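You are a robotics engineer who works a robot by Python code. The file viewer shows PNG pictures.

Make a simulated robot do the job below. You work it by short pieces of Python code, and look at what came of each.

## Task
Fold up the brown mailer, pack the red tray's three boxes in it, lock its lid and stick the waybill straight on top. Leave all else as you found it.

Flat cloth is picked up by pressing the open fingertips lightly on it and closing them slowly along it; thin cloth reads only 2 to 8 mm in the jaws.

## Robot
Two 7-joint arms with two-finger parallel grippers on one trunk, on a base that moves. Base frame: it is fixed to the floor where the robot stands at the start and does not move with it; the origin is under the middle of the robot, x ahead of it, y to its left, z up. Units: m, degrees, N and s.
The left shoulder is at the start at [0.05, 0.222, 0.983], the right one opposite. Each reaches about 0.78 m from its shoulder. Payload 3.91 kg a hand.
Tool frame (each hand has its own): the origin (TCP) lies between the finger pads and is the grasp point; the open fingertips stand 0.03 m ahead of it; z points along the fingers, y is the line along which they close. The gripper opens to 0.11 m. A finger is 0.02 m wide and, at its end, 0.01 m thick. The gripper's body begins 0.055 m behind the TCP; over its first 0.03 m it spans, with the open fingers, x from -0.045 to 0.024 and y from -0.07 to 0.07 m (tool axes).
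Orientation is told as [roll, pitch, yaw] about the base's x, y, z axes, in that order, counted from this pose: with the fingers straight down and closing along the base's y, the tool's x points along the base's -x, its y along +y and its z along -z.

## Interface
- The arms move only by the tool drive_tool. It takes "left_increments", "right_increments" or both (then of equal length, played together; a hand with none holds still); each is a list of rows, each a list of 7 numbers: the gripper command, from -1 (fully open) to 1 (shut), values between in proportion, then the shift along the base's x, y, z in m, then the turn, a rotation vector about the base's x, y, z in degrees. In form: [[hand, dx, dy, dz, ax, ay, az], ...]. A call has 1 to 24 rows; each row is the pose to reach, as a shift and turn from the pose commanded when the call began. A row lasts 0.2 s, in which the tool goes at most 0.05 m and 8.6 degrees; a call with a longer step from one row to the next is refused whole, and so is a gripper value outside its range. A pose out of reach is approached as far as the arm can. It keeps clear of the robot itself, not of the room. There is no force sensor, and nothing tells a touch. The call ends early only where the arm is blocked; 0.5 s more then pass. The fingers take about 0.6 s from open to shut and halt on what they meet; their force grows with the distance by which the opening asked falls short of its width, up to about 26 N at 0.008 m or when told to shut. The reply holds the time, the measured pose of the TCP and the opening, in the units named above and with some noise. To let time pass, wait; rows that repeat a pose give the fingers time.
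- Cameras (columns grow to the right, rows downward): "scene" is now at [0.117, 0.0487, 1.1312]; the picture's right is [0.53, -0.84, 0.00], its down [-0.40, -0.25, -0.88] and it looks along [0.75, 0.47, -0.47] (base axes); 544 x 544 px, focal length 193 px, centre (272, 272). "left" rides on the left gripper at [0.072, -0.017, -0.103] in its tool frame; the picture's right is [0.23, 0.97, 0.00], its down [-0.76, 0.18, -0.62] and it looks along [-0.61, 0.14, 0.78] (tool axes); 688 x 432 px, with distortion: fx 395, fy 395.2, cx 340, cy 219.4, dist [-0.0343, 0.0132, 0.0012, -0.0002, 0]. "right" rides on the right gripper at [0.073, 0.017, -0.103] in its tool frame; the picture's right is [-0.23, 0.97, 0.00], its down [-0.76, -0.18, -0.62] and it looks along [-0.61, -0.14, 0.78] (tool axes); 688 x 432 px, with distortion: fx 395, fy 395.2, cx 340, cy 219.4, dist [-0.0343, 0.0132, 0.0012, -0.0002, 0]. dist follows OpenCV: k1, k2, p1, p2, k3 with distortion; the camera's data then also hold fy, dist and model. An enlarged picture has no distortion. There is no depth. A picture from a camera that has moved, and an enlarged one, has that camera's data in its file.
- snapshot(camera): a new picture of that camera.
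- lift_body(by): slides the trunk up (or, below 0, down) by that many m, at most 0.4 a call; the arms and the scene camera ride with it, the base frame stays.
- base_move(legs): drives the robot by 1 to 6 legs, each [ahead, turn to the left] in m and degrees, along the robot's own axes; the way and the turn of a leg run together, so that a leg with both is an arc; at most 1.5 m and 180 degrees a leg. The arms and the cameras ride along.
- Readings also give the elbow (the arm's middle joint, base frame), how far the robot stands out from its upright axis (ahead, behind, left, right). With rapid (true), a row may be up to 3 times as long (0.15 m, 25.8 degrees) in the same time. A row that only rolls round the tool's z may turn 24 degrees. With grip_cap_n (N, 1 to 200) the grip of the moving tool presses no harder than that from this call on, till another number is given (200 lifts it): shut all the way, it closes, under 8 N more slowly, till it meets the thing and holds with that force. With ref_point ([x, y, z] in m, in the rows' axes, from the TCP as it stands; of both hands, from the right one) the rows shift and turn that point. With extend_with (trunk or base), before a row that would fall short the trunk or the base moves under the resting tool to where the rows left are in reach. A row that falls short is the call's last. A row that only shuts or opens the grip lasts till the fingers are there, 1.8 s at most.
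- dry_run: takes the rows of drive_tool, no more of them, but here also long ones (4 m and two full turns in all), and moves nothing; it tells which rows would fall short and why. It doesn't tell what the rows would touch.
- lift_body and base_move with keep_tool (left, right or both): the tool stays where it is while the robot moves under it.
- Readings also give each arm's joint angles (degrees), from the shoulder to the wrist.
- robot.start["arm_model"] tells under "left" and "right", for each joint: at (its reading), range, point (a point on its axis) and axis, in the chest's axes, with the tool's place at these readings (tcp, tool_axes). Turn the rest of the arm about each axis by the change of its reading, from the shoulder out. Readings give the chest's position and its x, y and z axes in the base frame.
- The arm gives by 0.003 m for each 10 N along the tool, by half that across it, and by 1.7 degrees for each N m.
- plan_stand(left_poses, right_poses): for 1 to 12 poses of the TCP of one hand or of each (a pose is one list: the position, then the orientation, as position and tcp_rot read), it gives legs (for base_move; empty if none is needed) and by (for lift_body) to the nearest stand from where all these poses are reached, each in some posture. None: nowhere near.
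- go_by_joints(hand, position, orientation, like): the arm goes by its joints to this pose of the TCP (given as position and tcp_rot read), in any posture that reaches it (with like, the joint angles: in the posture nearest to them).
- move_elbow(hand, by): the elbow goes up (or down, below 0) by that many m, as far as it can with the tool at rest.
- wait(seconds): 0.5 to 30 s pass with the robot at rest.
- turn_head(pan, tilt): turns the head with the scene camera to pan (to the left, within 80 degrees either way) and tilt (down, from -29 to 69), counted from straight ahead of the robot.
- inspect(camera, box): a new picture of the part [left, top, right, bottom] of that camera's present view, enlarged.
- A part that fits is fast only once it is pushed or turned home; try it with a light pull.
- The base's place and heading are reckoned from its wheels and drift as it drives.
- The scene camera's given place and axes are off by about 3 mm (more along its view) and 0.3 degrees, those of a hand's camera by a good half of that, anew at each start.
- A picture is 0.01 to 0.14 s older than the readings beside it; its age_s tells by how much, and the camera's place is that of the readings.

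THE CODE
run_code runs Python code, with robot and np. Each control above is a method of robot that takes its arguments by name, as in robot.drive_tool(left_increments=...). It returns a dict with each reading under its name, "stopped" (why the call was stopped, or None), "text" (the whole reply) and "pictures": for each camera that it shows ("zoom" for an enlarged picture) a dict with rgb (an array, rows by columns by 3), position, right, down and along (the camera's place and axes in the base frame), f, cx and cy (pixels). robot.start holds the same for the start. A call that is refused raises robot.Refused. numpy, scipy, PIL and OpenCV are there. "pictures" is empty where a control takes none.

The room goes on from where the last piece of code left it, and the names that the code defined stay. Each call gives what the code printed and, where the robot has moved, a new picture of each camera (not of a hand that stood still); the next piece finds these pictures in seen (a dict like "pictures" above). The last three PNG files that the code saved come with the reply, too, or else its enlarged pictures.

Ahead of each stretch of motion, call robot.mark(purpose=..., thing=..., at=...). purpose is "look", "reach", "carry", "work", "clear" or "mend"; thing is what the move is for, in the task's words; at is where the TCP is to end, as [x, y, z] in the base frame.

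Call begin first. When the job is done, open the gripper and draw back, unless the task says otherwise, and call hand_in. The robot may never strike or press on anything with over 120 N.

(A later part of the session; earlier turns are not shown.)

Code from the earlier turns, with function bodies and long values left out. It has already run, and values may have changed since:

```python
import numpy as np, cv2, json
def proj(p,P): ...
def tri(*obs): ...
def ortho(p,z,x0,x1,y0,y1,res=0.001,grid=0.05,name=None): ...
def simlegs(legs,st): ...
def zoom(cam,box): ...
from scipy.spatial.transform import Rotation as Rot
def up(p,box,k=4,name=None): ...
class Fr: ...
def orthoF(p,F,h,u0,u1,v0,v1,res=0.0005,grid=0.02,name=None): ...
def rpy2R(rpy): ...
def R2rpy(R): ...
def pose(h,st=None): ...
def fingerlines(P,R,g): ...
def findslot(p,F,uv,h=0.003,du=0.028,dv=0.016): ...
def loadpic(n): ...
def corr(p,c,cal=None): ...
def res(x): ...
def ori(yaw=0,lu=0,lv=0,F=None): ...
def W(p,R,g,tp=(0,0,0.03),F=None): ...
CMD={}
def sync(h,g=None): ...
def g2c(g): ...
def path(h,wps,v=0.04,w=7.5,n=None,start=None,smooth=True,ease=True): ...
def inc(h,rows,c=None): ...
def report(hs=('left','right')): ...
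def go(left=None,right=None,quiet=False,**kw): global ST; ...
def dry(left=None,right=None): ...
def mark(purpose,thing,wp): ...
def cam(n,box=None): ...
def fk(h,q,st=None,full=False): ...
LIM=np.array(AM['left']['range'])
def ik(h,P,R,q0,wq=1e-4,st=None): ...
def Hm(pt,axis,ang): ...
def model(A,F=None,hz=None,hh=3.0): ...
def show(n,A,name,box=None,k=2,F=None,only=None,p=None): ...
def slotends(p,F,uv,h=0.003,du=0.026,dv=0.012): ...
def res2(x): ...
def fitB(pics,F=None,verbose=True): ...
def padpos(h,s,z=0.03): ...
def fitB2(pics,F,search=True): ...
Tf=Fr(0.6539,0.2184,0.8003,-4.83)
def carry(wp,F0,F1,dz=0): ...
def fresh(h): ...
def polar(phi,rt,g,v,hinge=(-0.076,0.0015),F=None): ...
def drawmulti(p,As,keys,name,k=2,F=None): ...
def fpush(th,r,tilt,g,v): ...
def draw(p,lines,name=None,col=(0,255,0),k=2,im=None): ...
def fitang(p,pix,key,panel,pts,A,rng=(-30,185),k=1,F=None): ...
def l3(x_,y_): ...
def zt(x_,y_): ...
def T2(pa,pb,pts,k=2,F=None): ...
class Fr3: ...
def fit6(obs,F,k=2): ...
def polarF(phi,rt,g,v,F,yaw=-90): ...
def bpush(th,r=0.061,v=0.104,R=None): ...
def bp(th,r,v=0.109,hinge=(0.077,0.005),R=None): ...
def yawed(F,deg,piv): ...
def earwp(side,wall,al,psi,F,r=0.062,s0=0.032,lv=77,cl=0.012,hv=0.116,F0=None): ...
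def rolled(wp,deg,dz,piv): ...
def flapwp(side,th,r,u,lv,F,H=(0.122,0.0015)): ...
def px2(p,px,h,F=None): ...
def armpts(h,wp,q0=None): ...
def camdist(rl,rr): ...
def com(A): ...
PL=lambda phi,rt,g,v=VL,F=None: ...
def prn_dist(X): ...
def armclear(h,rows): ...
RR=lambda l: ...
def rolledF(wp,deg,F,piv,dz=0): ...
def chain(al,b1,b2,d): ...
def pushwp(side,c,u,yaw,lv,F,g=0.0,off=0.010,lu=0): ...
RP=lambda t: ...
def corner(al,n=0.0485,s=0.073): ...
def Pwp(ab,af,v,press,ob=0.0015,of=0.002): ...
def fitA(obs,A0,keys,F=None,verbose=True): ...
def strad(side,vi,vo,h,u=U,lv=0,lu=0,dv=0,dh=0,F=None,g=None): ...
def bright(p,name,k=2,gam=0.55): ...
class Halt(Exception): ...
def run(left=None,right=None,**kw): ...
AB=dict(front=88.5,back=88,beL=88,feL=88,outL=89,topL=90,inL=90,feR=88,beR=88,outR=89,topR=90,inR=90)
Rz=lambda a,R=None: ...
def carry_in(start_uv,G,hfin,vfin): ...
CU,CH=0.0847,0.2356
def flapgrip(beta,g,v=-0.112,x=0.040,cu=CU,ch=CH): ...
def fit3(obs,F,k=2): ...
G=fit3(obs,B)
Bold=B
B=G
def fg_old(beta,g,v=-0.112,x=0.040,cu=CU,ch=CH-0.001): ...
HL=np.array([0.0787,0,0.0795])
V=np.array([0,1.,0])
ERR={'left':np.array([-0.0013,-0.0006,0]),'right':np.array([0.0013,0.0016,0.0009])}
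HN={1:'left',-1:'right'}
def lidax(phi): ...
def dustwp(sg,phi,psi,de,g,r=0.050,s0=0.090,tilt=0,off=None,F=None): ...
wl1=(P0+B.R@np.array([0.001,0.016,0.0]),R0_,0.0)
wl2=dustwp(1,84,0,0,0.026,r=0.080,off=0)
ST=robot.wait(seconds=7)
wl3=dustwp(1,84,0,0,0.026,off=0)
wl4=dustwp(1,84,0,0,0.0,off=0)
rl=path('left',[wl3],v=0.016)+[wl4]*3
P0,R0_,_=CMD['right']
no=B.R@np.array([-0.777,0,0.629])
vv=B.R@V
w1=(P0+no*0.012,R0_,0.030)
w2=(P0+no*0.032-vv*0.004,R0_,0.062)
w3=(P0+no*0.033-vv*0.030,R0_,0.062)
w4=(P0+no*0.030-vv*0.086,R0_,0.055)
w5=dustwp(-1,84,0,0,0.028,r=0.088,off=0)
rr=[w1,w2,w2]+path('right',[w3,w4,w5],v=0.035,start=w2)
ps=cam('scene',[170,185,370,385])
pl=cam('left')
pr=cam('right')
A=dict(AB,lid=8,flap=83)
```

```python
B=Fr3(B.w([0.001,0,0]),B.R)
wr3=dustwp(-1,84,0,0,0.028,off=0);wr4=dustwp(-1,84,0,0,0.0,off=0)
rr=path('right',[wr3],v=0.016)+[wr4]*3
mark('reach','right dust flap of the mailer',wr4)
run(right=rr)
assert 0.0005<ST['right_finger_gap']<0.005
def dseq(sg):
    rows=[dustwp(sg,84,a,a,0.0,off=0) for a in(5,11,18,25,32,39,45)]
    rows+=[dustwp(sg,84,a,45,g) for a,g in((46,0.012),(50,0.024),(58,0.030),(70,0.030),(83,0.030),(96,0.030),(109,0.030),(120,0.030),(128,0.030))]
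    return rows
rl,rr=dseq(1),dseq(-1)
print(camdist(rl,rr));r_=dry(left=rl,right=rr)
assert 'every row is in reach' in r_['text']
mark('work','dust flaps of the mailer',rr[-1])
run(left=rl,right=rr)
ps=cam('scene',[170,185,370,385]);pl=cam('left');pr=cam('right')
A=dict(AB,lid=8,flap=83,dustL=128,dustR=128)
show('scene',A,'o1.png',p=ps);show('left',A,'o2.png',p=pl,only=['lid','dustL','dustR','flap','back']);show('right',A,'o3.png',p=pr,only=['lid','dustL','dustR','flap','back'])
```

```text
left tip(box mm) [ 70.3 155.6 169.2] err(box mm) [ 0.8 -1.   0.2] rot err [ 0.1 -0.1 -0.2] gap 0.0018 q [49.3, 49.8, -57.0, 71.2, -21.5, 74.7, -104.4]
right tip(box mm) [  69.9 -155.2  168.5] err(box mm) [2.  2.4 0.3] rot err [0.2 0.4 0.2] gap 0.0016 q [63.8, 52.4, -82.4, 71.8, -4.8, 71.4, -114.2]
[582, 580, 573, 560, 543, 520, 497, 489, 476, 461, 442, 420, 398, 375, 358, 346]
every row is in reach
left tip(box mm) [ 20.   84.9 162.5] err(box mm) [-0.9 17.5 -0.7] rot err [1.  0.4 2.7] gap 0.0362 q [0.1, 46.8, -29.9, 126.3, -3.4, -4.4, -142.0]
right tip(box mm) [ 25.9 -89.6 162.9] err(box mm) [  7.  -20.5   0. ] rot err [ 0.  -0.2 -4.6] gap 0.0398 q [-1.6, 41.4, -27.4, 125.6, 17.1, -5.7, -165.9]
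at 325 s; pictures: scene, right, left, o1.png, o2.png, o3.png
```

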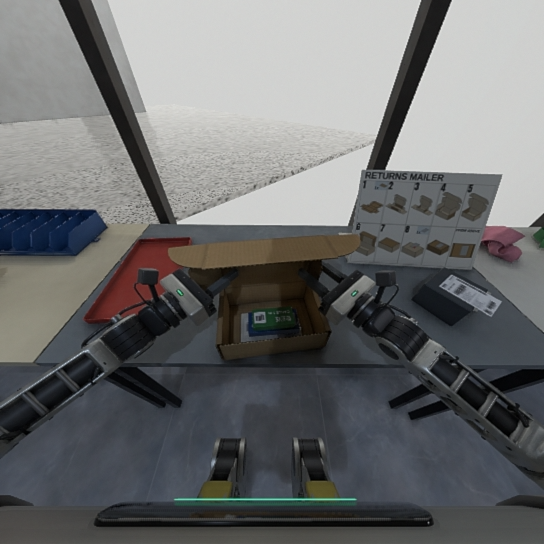

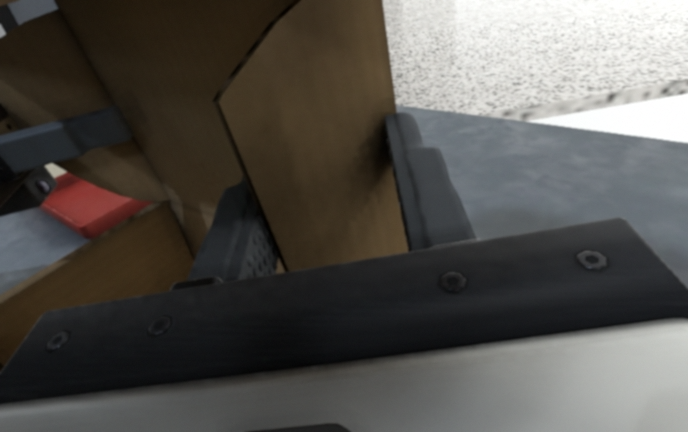

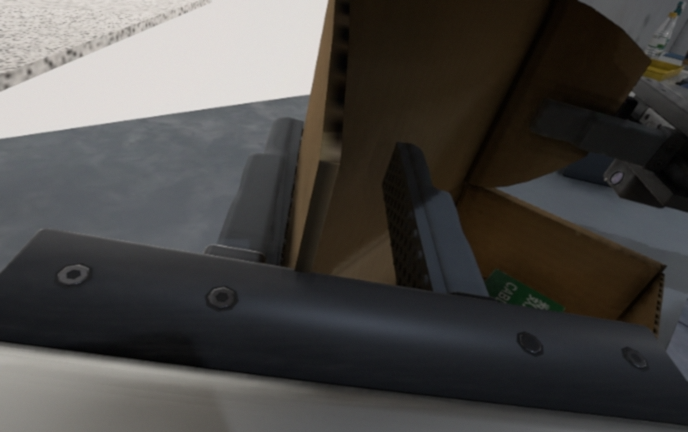

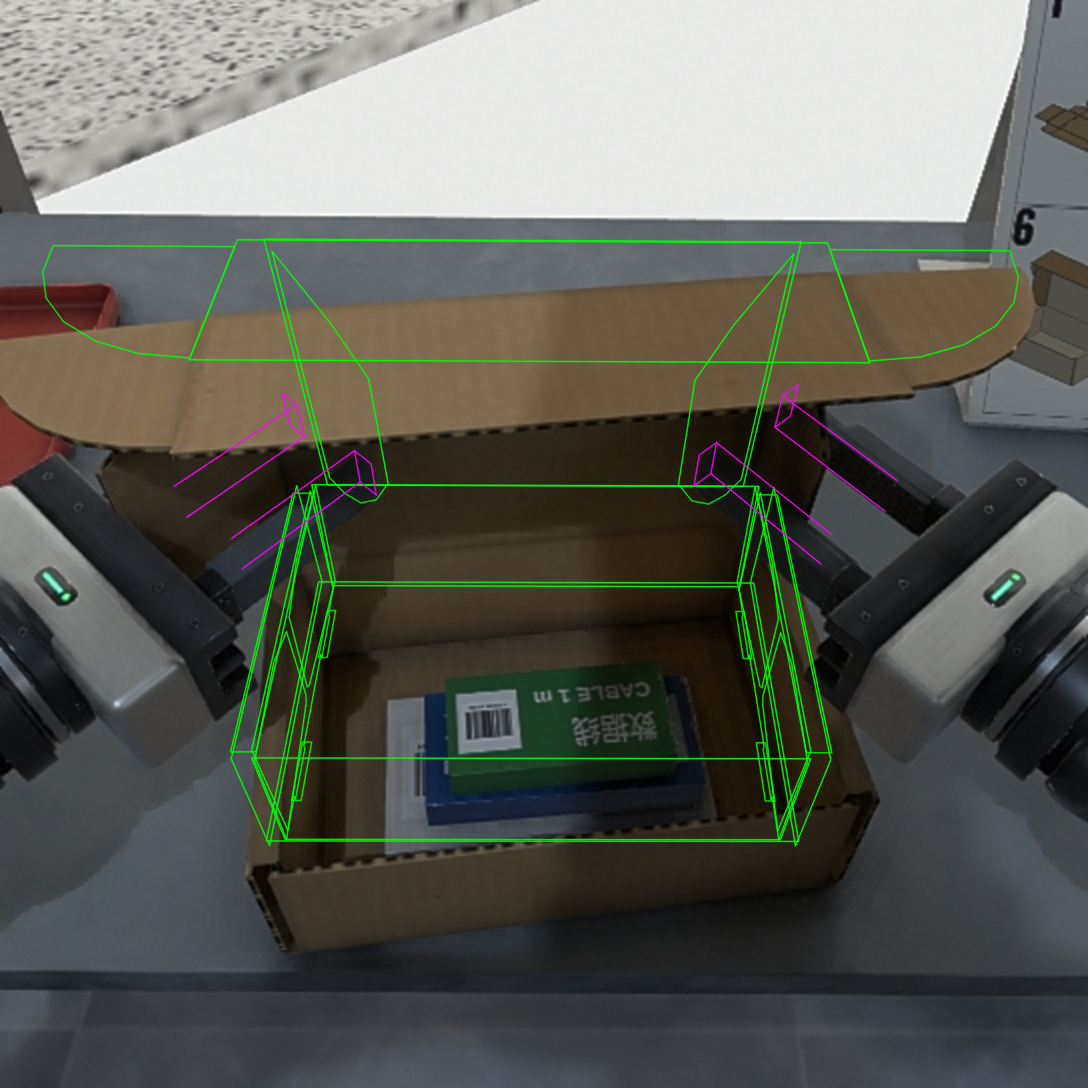

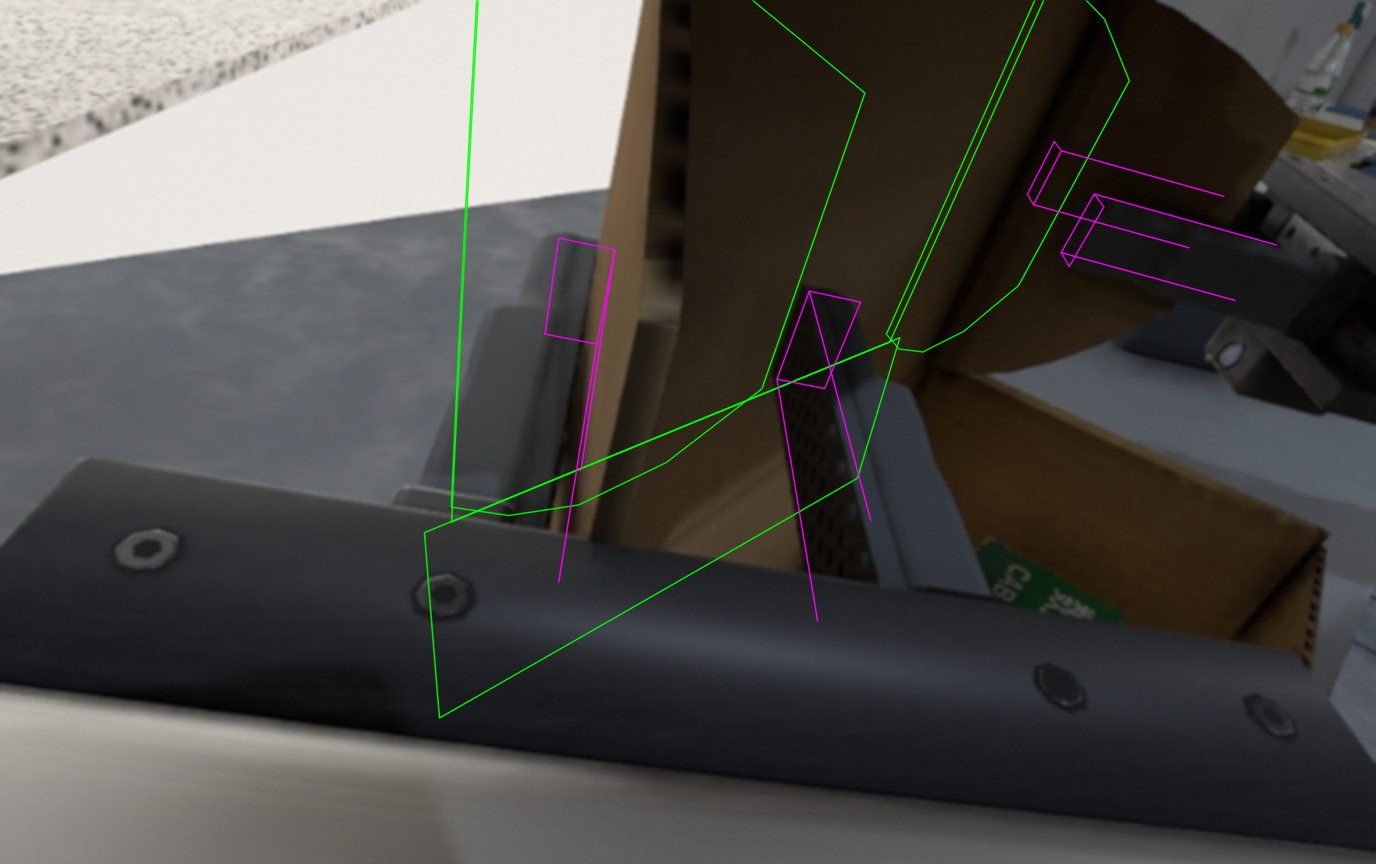

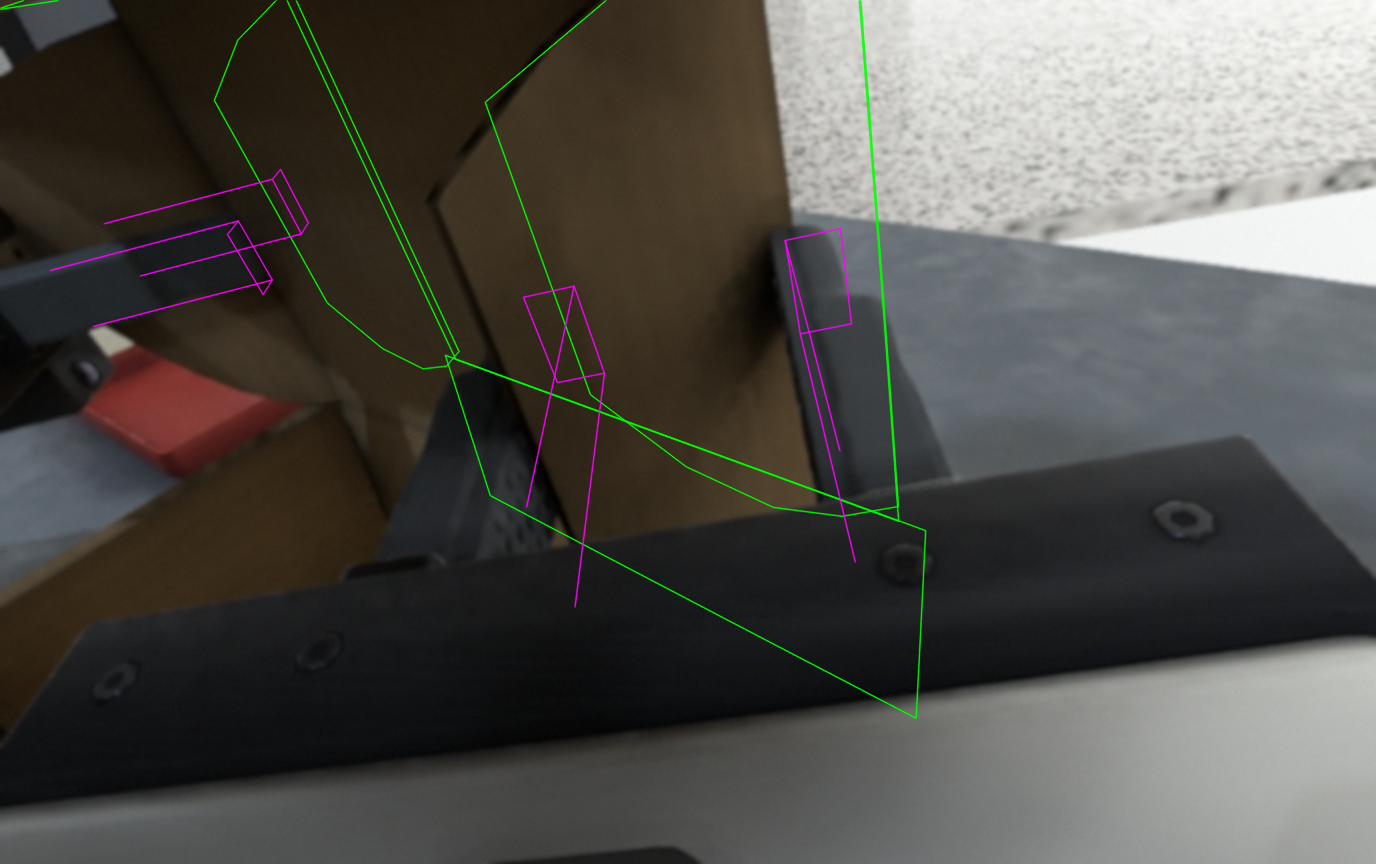

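```python
print(ST['text'])
ps=cam('scene',[195,220,345,370])
bright(ps,'o1.png',gam=0.7)
bright(pl,'o2.png');bright(pr,'o3.png')
```

```text
time: 324.6
left_position: [0.6182, 0.3482, 0.9611]
left_tcp_rot: [-125.1, 84.3, 8.1]
left_finger_gap: 0.0362
left_joint angles: [0.1, 46.8, -29.9, 126.3, -3.4, -4.4, -142.0]
left_elbow: [0.2946, 0.6986, 0.9305]
right_position: [0.607, 0.1342, 0.9609]
right_tcp_rot: [135.1, 83.8, -8.9]
right_finger_gap: 0.0398
right_joint angles: [-1.6, 41.4, -27.4, 125.6, 17.1, -5.7, -165.9]
right_elbow: [0.2215, -0.1438, 0.9139]
left joints allow a turn about the tool's z of: [110.0, -350.0]
right joints allow a turn about the tool's z of: [300.0, -110.0]
trunk travel left (down, up): [-0.385, 0.098]
robot x, y, heading: [0.1932, 0.2719, -4.5]
stands out: [0.467, 0.293, 0.505, 0.484]
chest position: [0.1915, 0.2719, 1.1425]
chest axes: [[0.9969, -0.0792, 0.0008], [0.0792, 0.9969, 0.0001], [-0.0008, -0.0001, 1.0]]
head pan, tilt: [0.0, 45.1]
at 325 s; pictures: o1.png, o2.png, o3.png
```

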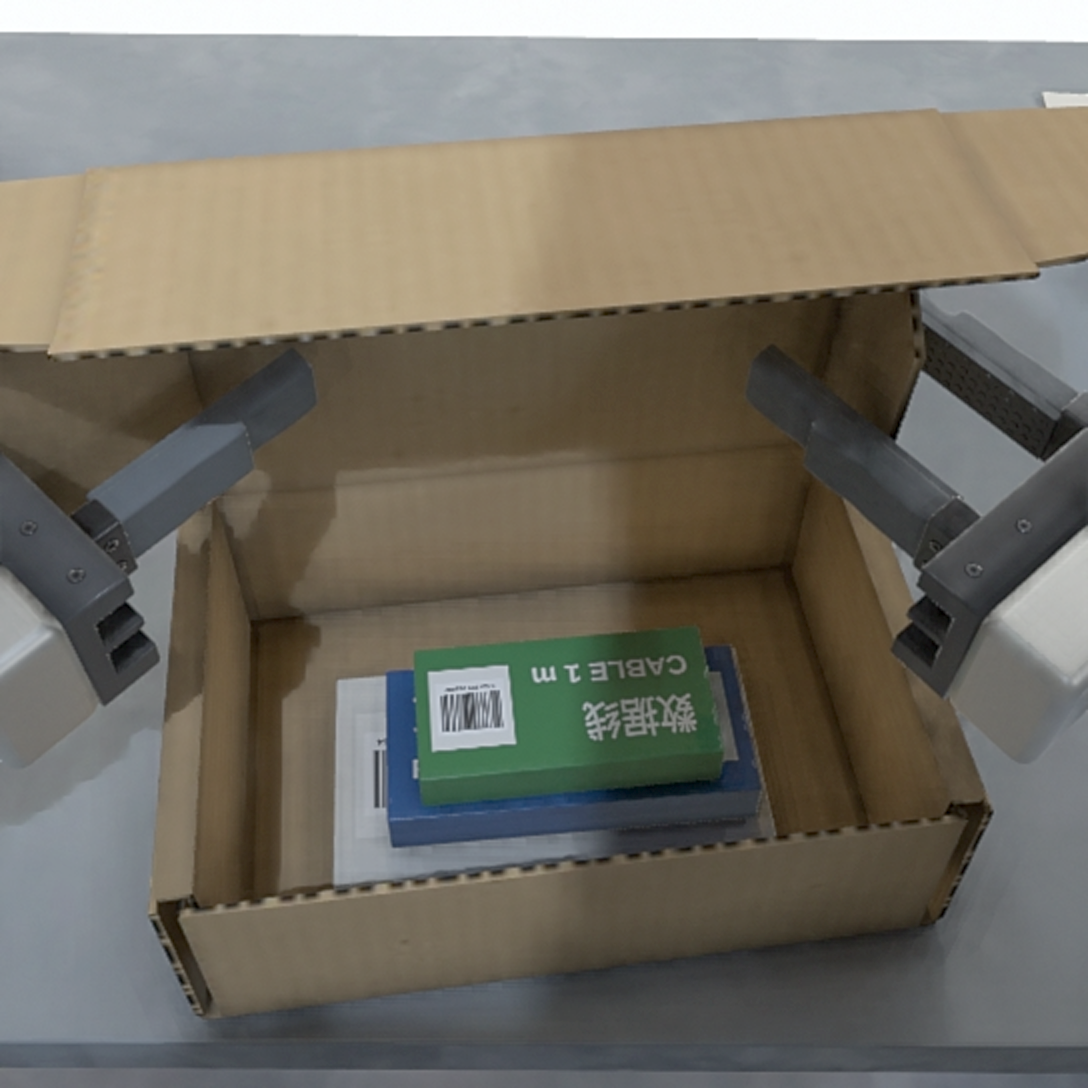

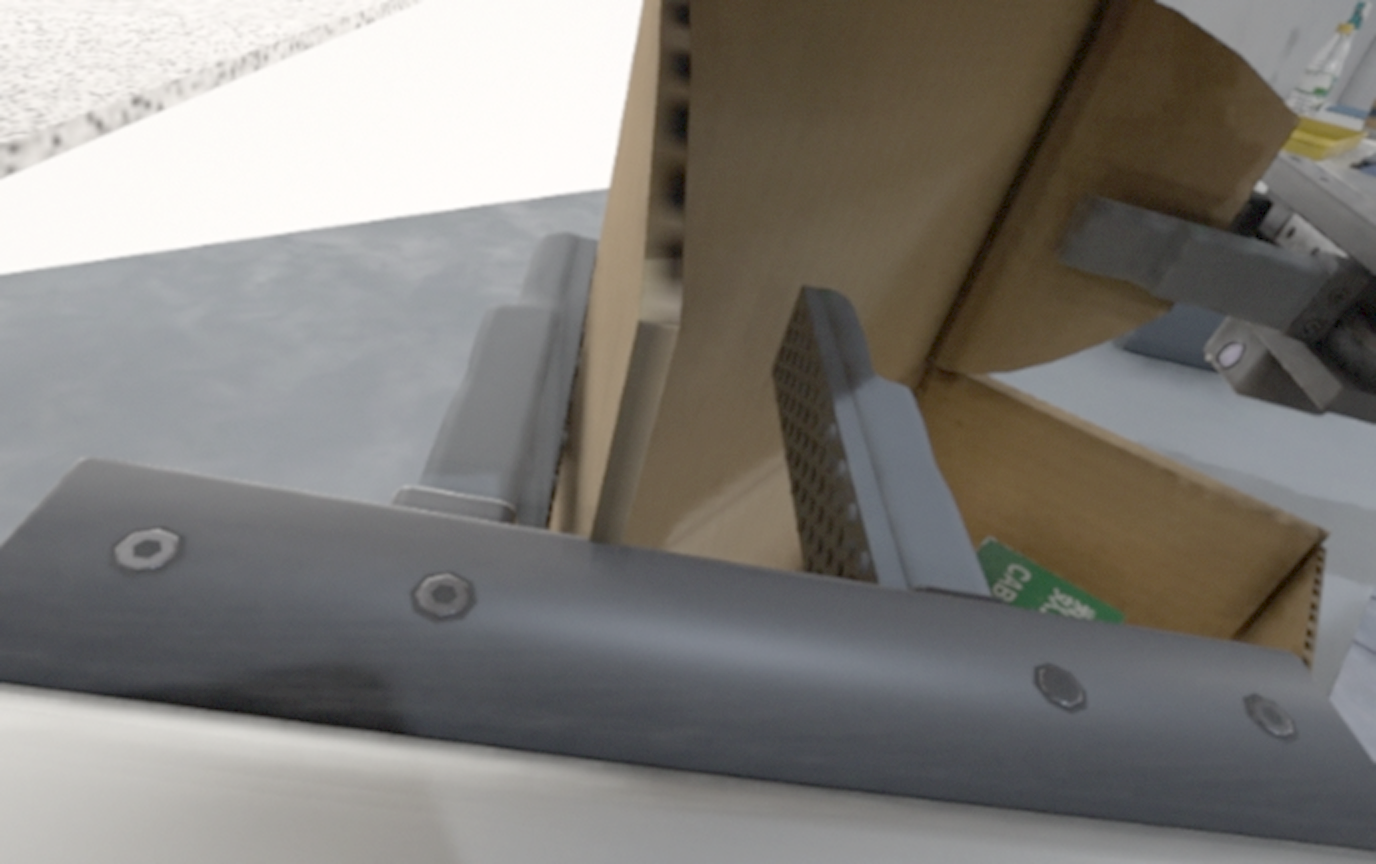

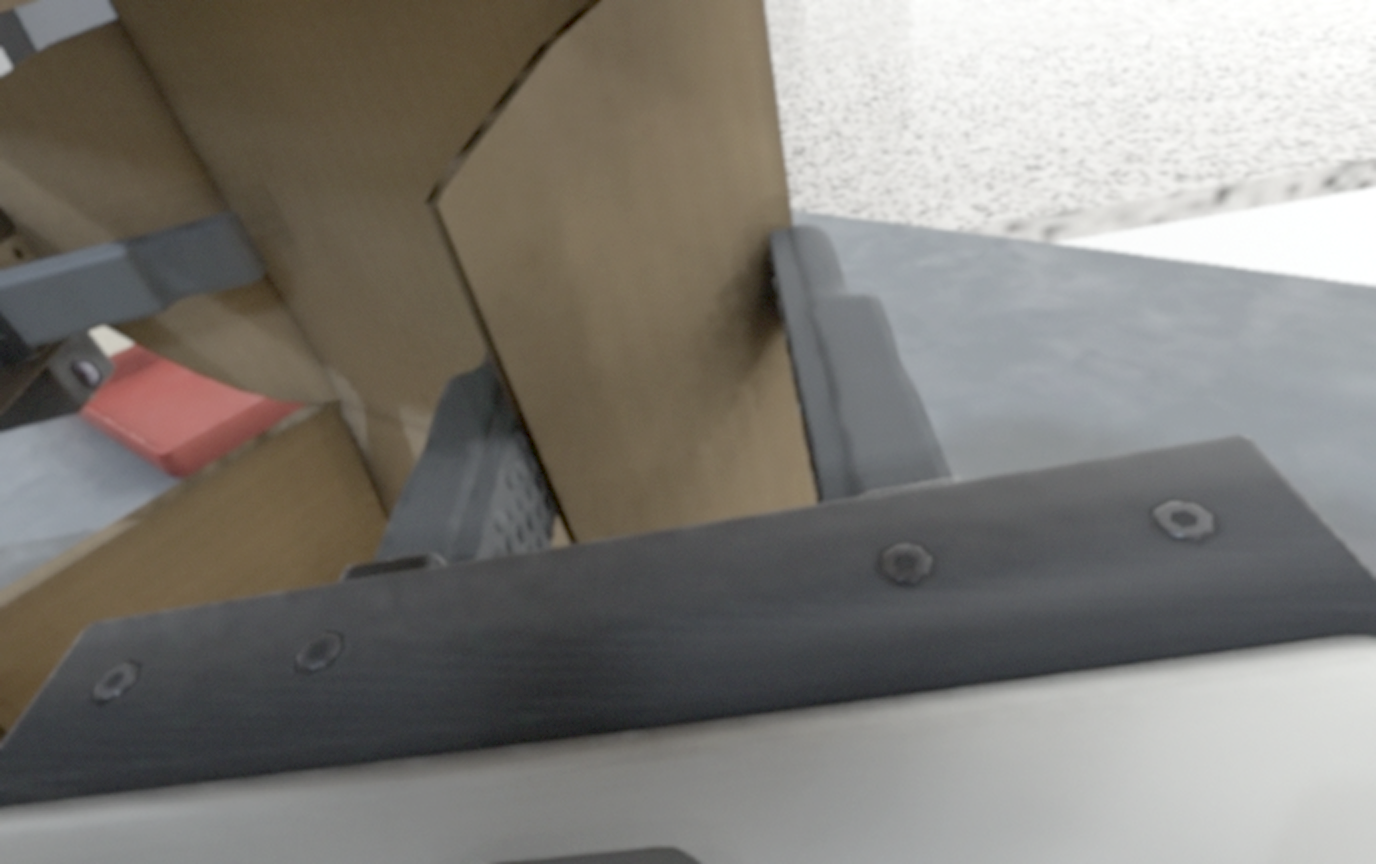

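```python
def corners(p,c):
    Q=[(-77.5,124,78.5),(-77.5,-124,78.5),(77.5,124,78.5),(77.5,-124,78.5),(-77.5,123.5,1.5),(-77.5,-123.5,1.5),(74.5,110,3),(74.5,-110,3)]
    return [(p,q,x) for q,x in zip(Q,c) if x is not None]
obs=corners(ps,[(149,916),(991,812),None,None,(196,1013),(940,918),(253,621),(792,567)])
G=fit3(obs,B);G6=fit6(obs+[(pl,(-77.5,-124,78.5),(1330,533))],B)
A=dict(AB,lid=8,flap=83,dustL=45,dustR=80)
A=fitA([(ps,'flap',(387,117,0),(48,353)),(ps,'flap',(387,-117,0),(1038,273)),(ps,'flap',(310,117,0),(86,171)),(ps,'flap',(310,-117,0),(937,110)),(pr,'dustR',(285,-175,0),(437,203)),(pl,'dustR',(285,-175,3),(1298,120)),(pl,'dustL',(285,175,3),(680,325))],A,['lid','flap','dustL','dustR'],F=G)
show('scene',A,'o1.png',p=ps,F=G);show('left',A,'o2.png',p=pl,F=G);show('right',A,'o3.png',p=pr,F=G)
for h in('left','right'):
    P,R=pose(h);print(h,[(G.l(P+R@np.array([0,s*ST[h+'_finger_gap']/2,0.03]))*1000).round(1) for s in(1,-1)],(R[:,2]@G.R).round(2))
print('corners on table',[ (Tf.l(G.w([a,b,0]))*1000).round(0) for a,b in((-0.0775,0.1235),(-0.0775,-0.1235))])
```

```text
[-1.3 -1.3  1.8 -0.8 -0.3  1.5  1.   1.4 -1.4 -1.2  0.3 -1.6]
origin [-33.1  -6.7   0. ] yaw 7.25
[-0.7 -1.5  0.5 -1.5  0.7  1.3  0.5  0.8 -0.4 -0.   0.1 -1.2  0.1  1.8]
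origin [-31.8  -6.9  -2.7] ypr [ 7.2  0.3 -0.4]
{'lid': 9.2, 'flap': 80.9, 'dustL': 41.0, 'dustR': 102.4} [ 2.  -0.5 -1.2 -0.4  2.2 -2.7 -1.4 -1.9 -1.6  1.5  1.4  2.2 -0.1  0.3]
left [array([ 50.5,  72.5, 161. ]), array([ 78. ,  95.9, 164. ])] [ 0.64 -0.76  0.06]
right [array([  58.9, -106.3,  164.4]), array([ 37.3, -73. , 161.4])] [0.83 0.55 0.08]
corners on table [array([-170.,  126.,    0.]), array([-137., -119.,    0.])]
at 325 s; pictures: o1.png, o2.png, o3.png
```

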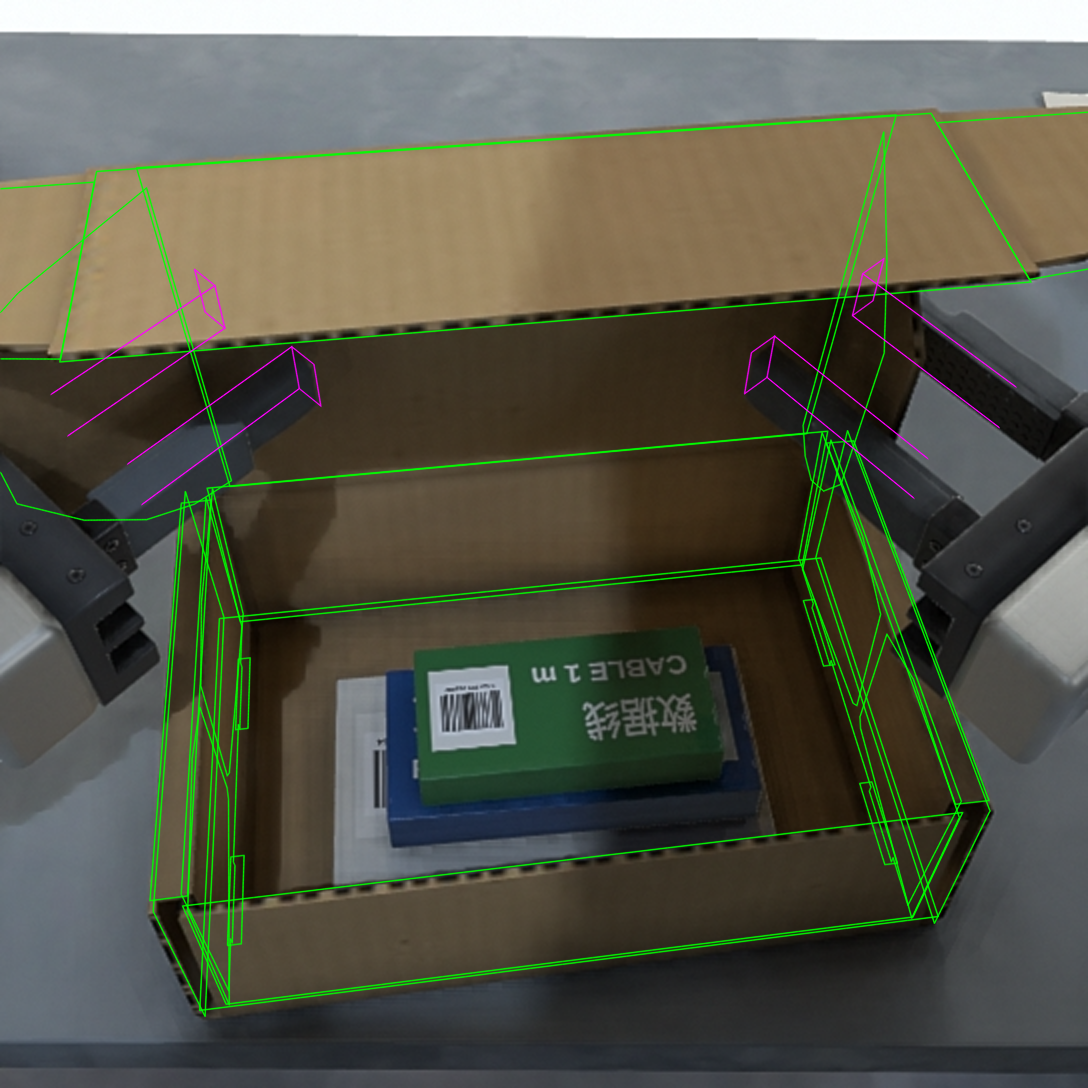

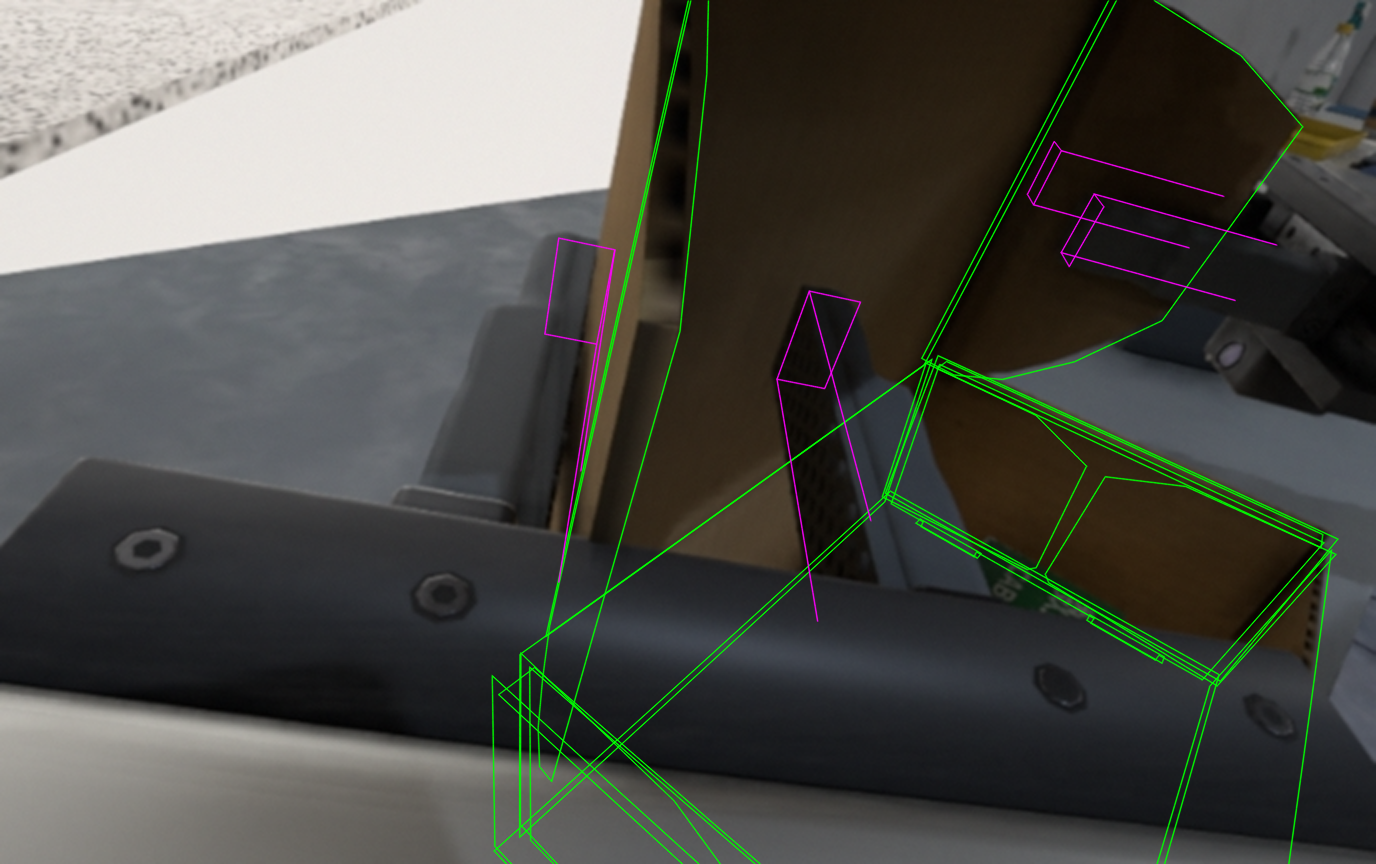

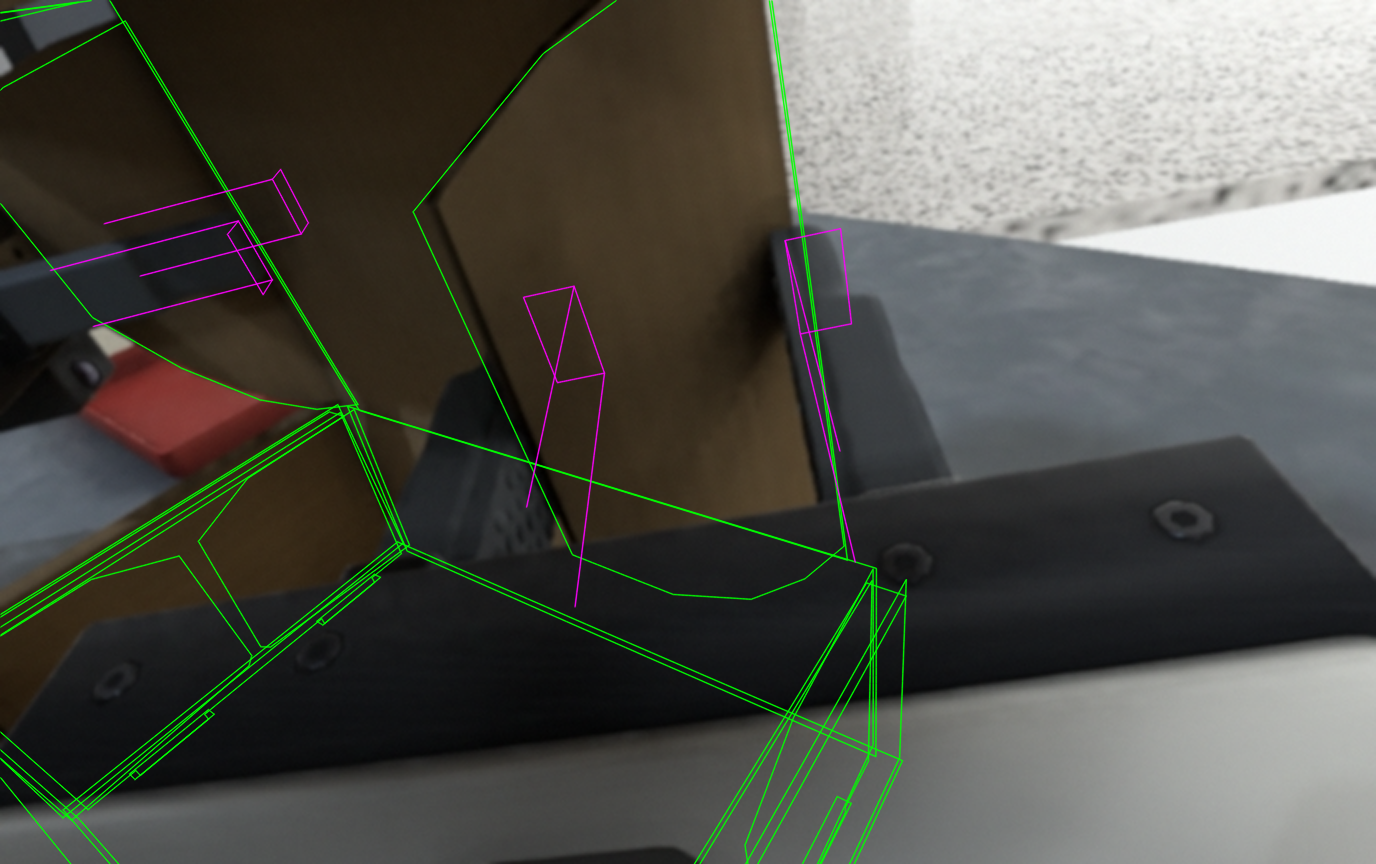

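```python
Bprev=B;B=G
def dw(sg,de,r,t,g,phi=82.8,s0=0.086,tilt=0,F=None):
    """rear pad's tip edge at r along the hand's line through the crease, t behind it"""
    F=F or B;s,n=lidax(phi);a=np.radians(de)
    e=sg*V*np.cos(a)+n*np.sin(a);m=sg*V*np.sin(a)-n*np.cos(a)
    tt=np.radians(tilt);z=-e*np.cos(tt)-s*np.sin(tt);x=s*np.cos(tt)-e*np.sin(tt)
    R=F.R@np.stack([x,np.cross(z,x),z],1)
    c=HL+s*s0+sg*0.106*V+r*e+(t-max(g,0.003)/2)*m
    return W(c-ERR[HN[sg]],R,g,F=F)
Pl,Rl=pose('left');Pr,Rr=pose('right');vv=B.R@V
l0=(Pl+vv*0.002,Rl,0.038);r0=(Pr-vv*0.002,Rr,0.042)
rl=[l0,dw(1,33,-0.013,0.004,0.040),dw(1,26,-0.011,0.007,0.042),dw(1,19,-0.007,0.010,0.044),dw(1,13,0.002,0.014,0.045),dw(1,9,0.018,0.018,0.045),dw(1,8,0.035,0.021,0.045),dw(1,8,0.048,0.022,0.045)]
rr=[r0,dw(-1,54,0.007,0.001,0.045),dw(-1,53,0.008,0.007,0.045),dw(-1,52,0.010,0.013,0.045),dw(-1,52,0.016,0.018,0.045),dw(-1,52,0.026,0.021,0.045),dw(-1,52,0.037,0.022,0.045),dw(-1,52,0.045,0.022,0.045)]
for h,rows in(('left',rl),('right',rr)):
    al=[CMD[h]]+rows;print([(round(np.linalg.norm(b[0]-a[0])*1000),round(np.degrees(Rot.from_matrix(b[1]@a[1].T).magnitude()),1)) for a,b in zip(al[:-1],al[1:])])
mark('mend','dust flaps of the mailer',rr[-1])
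run(left=rl,right=rr)
ps=cam('scene',[180,205,360,385]);pl=cam('left');pr=cam('right')
A=dict(AB,lid=9,flap=81,dustL=5,dustR=52)
show('scene',A,'o1.png',p=ps);show('left',A,'o2.png',p=pl,only=['lid','dustL','dustR','flap','back']);show('right',A,'o3.png',p=pr,only=['lid','dustL','dustR','flap','back'])
```

```text
[(20, np.float64(2.9)), (4, np.float64(7.5)), (6, np.float64(7.0)), (7, np.float64(7.0)), (12, np.float64(6.0)), (18, np.float64(4.0)), (18, np.float64(1.0)), (13, np.float64(0.0))]
[(24, np.float64(4.6)), (5, np.float64(3.2)), (7, np.float64(1.0)), (7, np.float64(1.0)), (8, np.float64(0.0)), (10, np.float64(0.0)), (11, np.float64(0.0)), (8, np.float64(0.0))]
left tip(box mm) [ 61.4 151.8 165.1] err(box mm) [-0.5 -2.2  1.2] rot err [ 0.   0.1 -0.2] gap 0.0446 q [35.1, 69.4, -58.7, 102.5, -4.2, 46.5, -121.0]
right tip(box mm) [  32.6 -132.8  160. ] err(box mm) [1.5 2.1 0.4] rot err [ 0.3 -0.2  0.1] gap 0.0446 q [-4.0, 55.1, -25.4, 122.2, 12.6, 10.1, -151.4]
at 327 s; pictures: scene, right, left, o1.png, o2.png, o3.png
```

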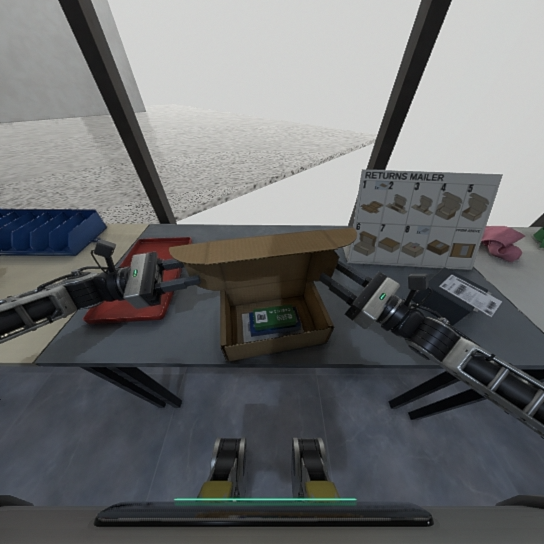

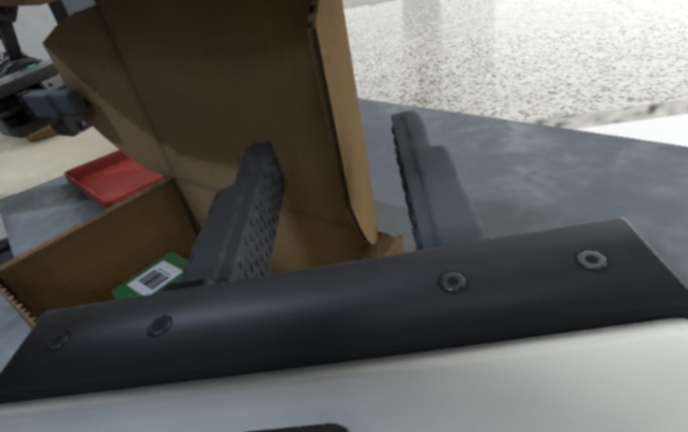

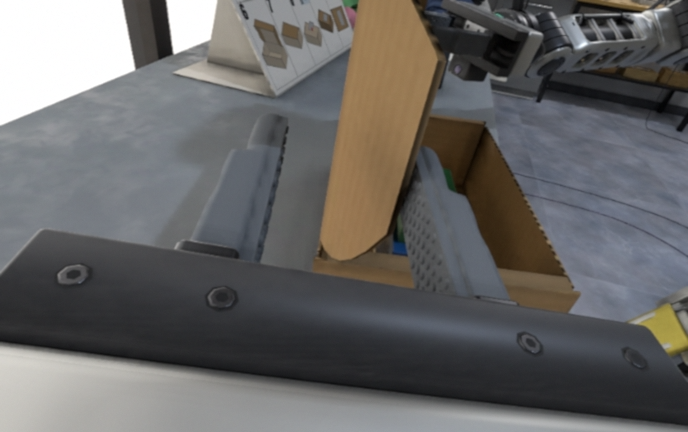

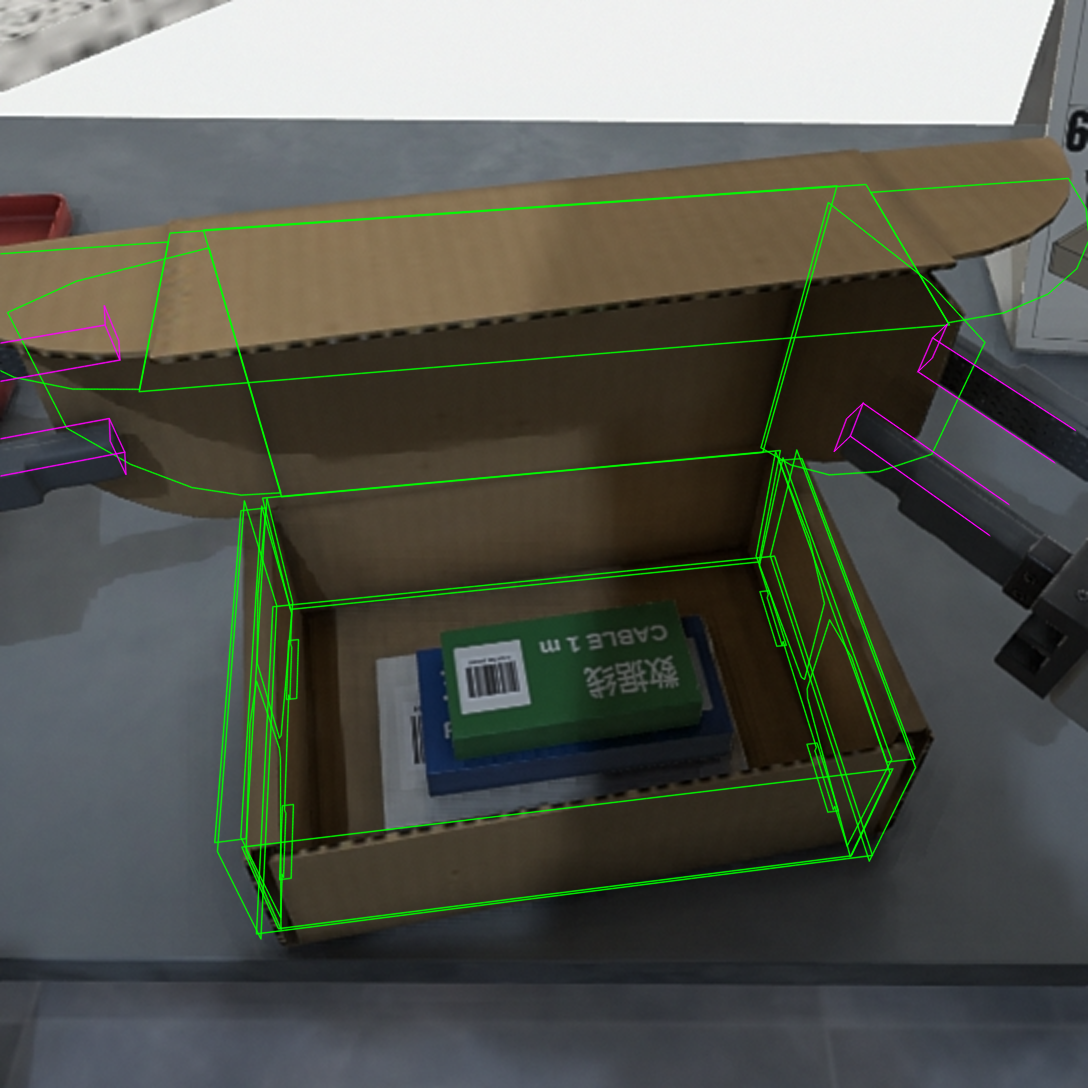

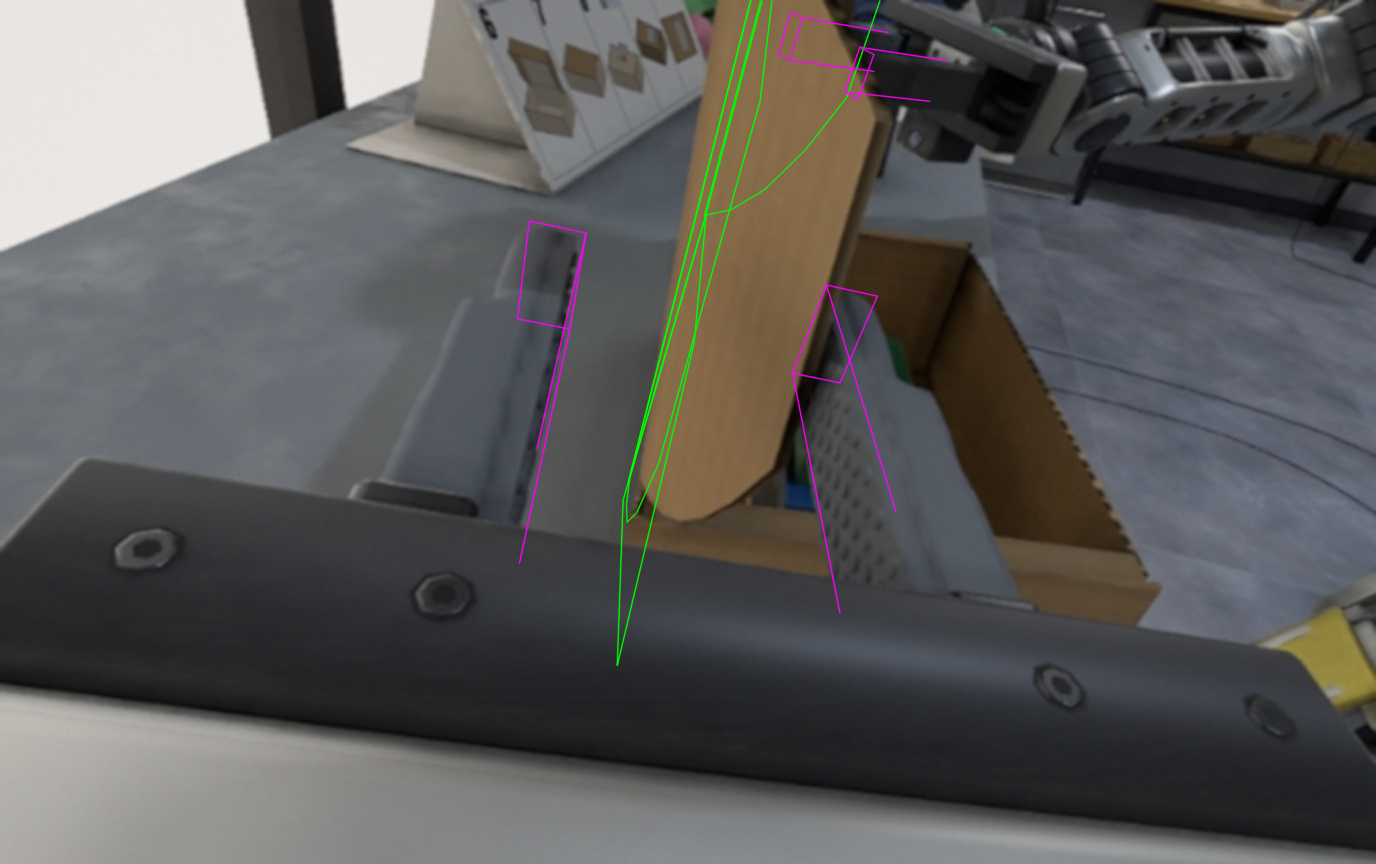

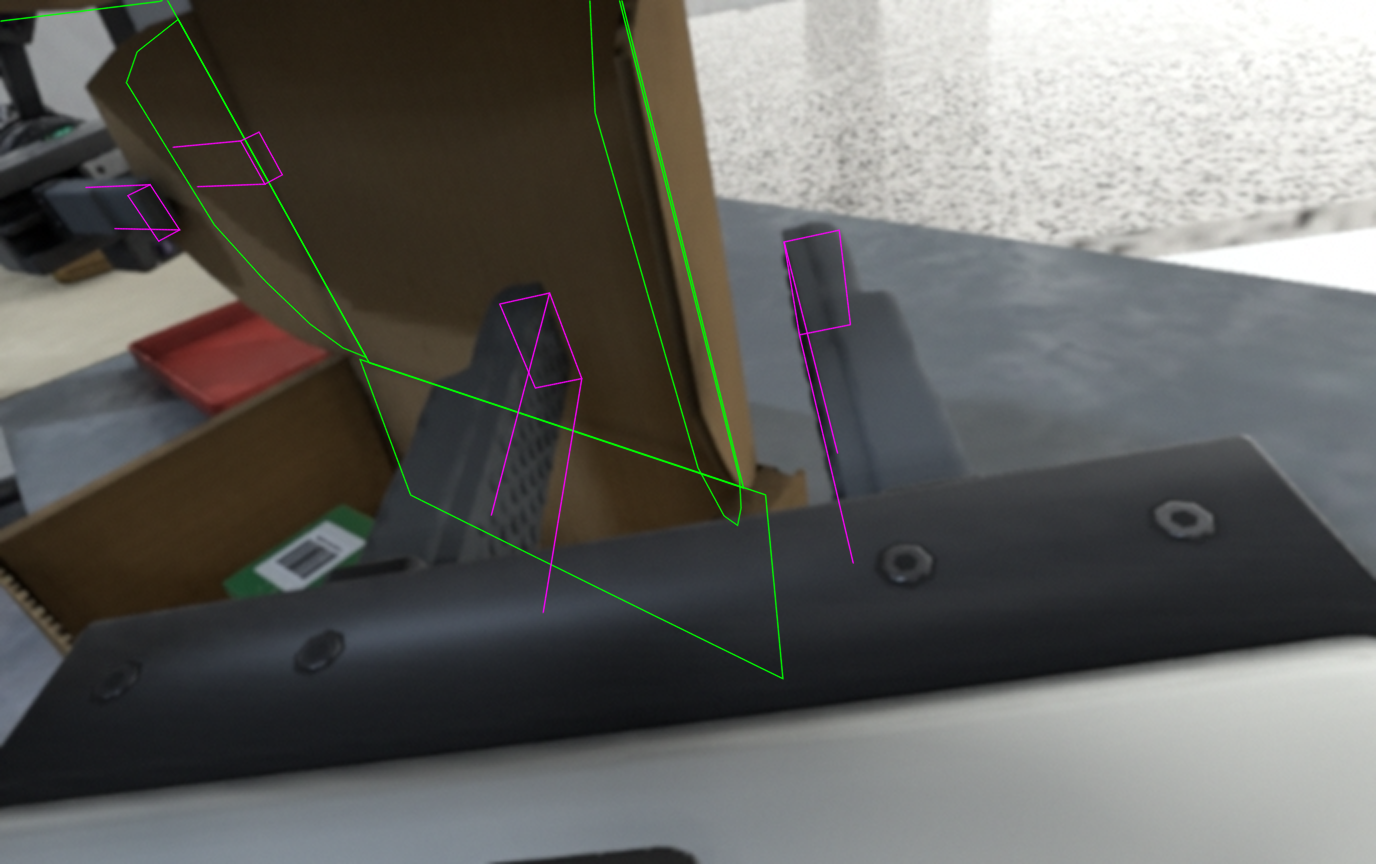

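```python
ps=cam('scene',[195,215,350,370])
bright(ps,'o1.png',gam=0.7)
print(B.o,B.R)
```

```text
[0.5787 0.239  0.8003] [[ 0.9988 -0.0497  0.    ]
 [ 0.0497  0.9988  0.    ]
 [ 0.      0.      1.    ]]
at 327 s; pictures: o1.png
```

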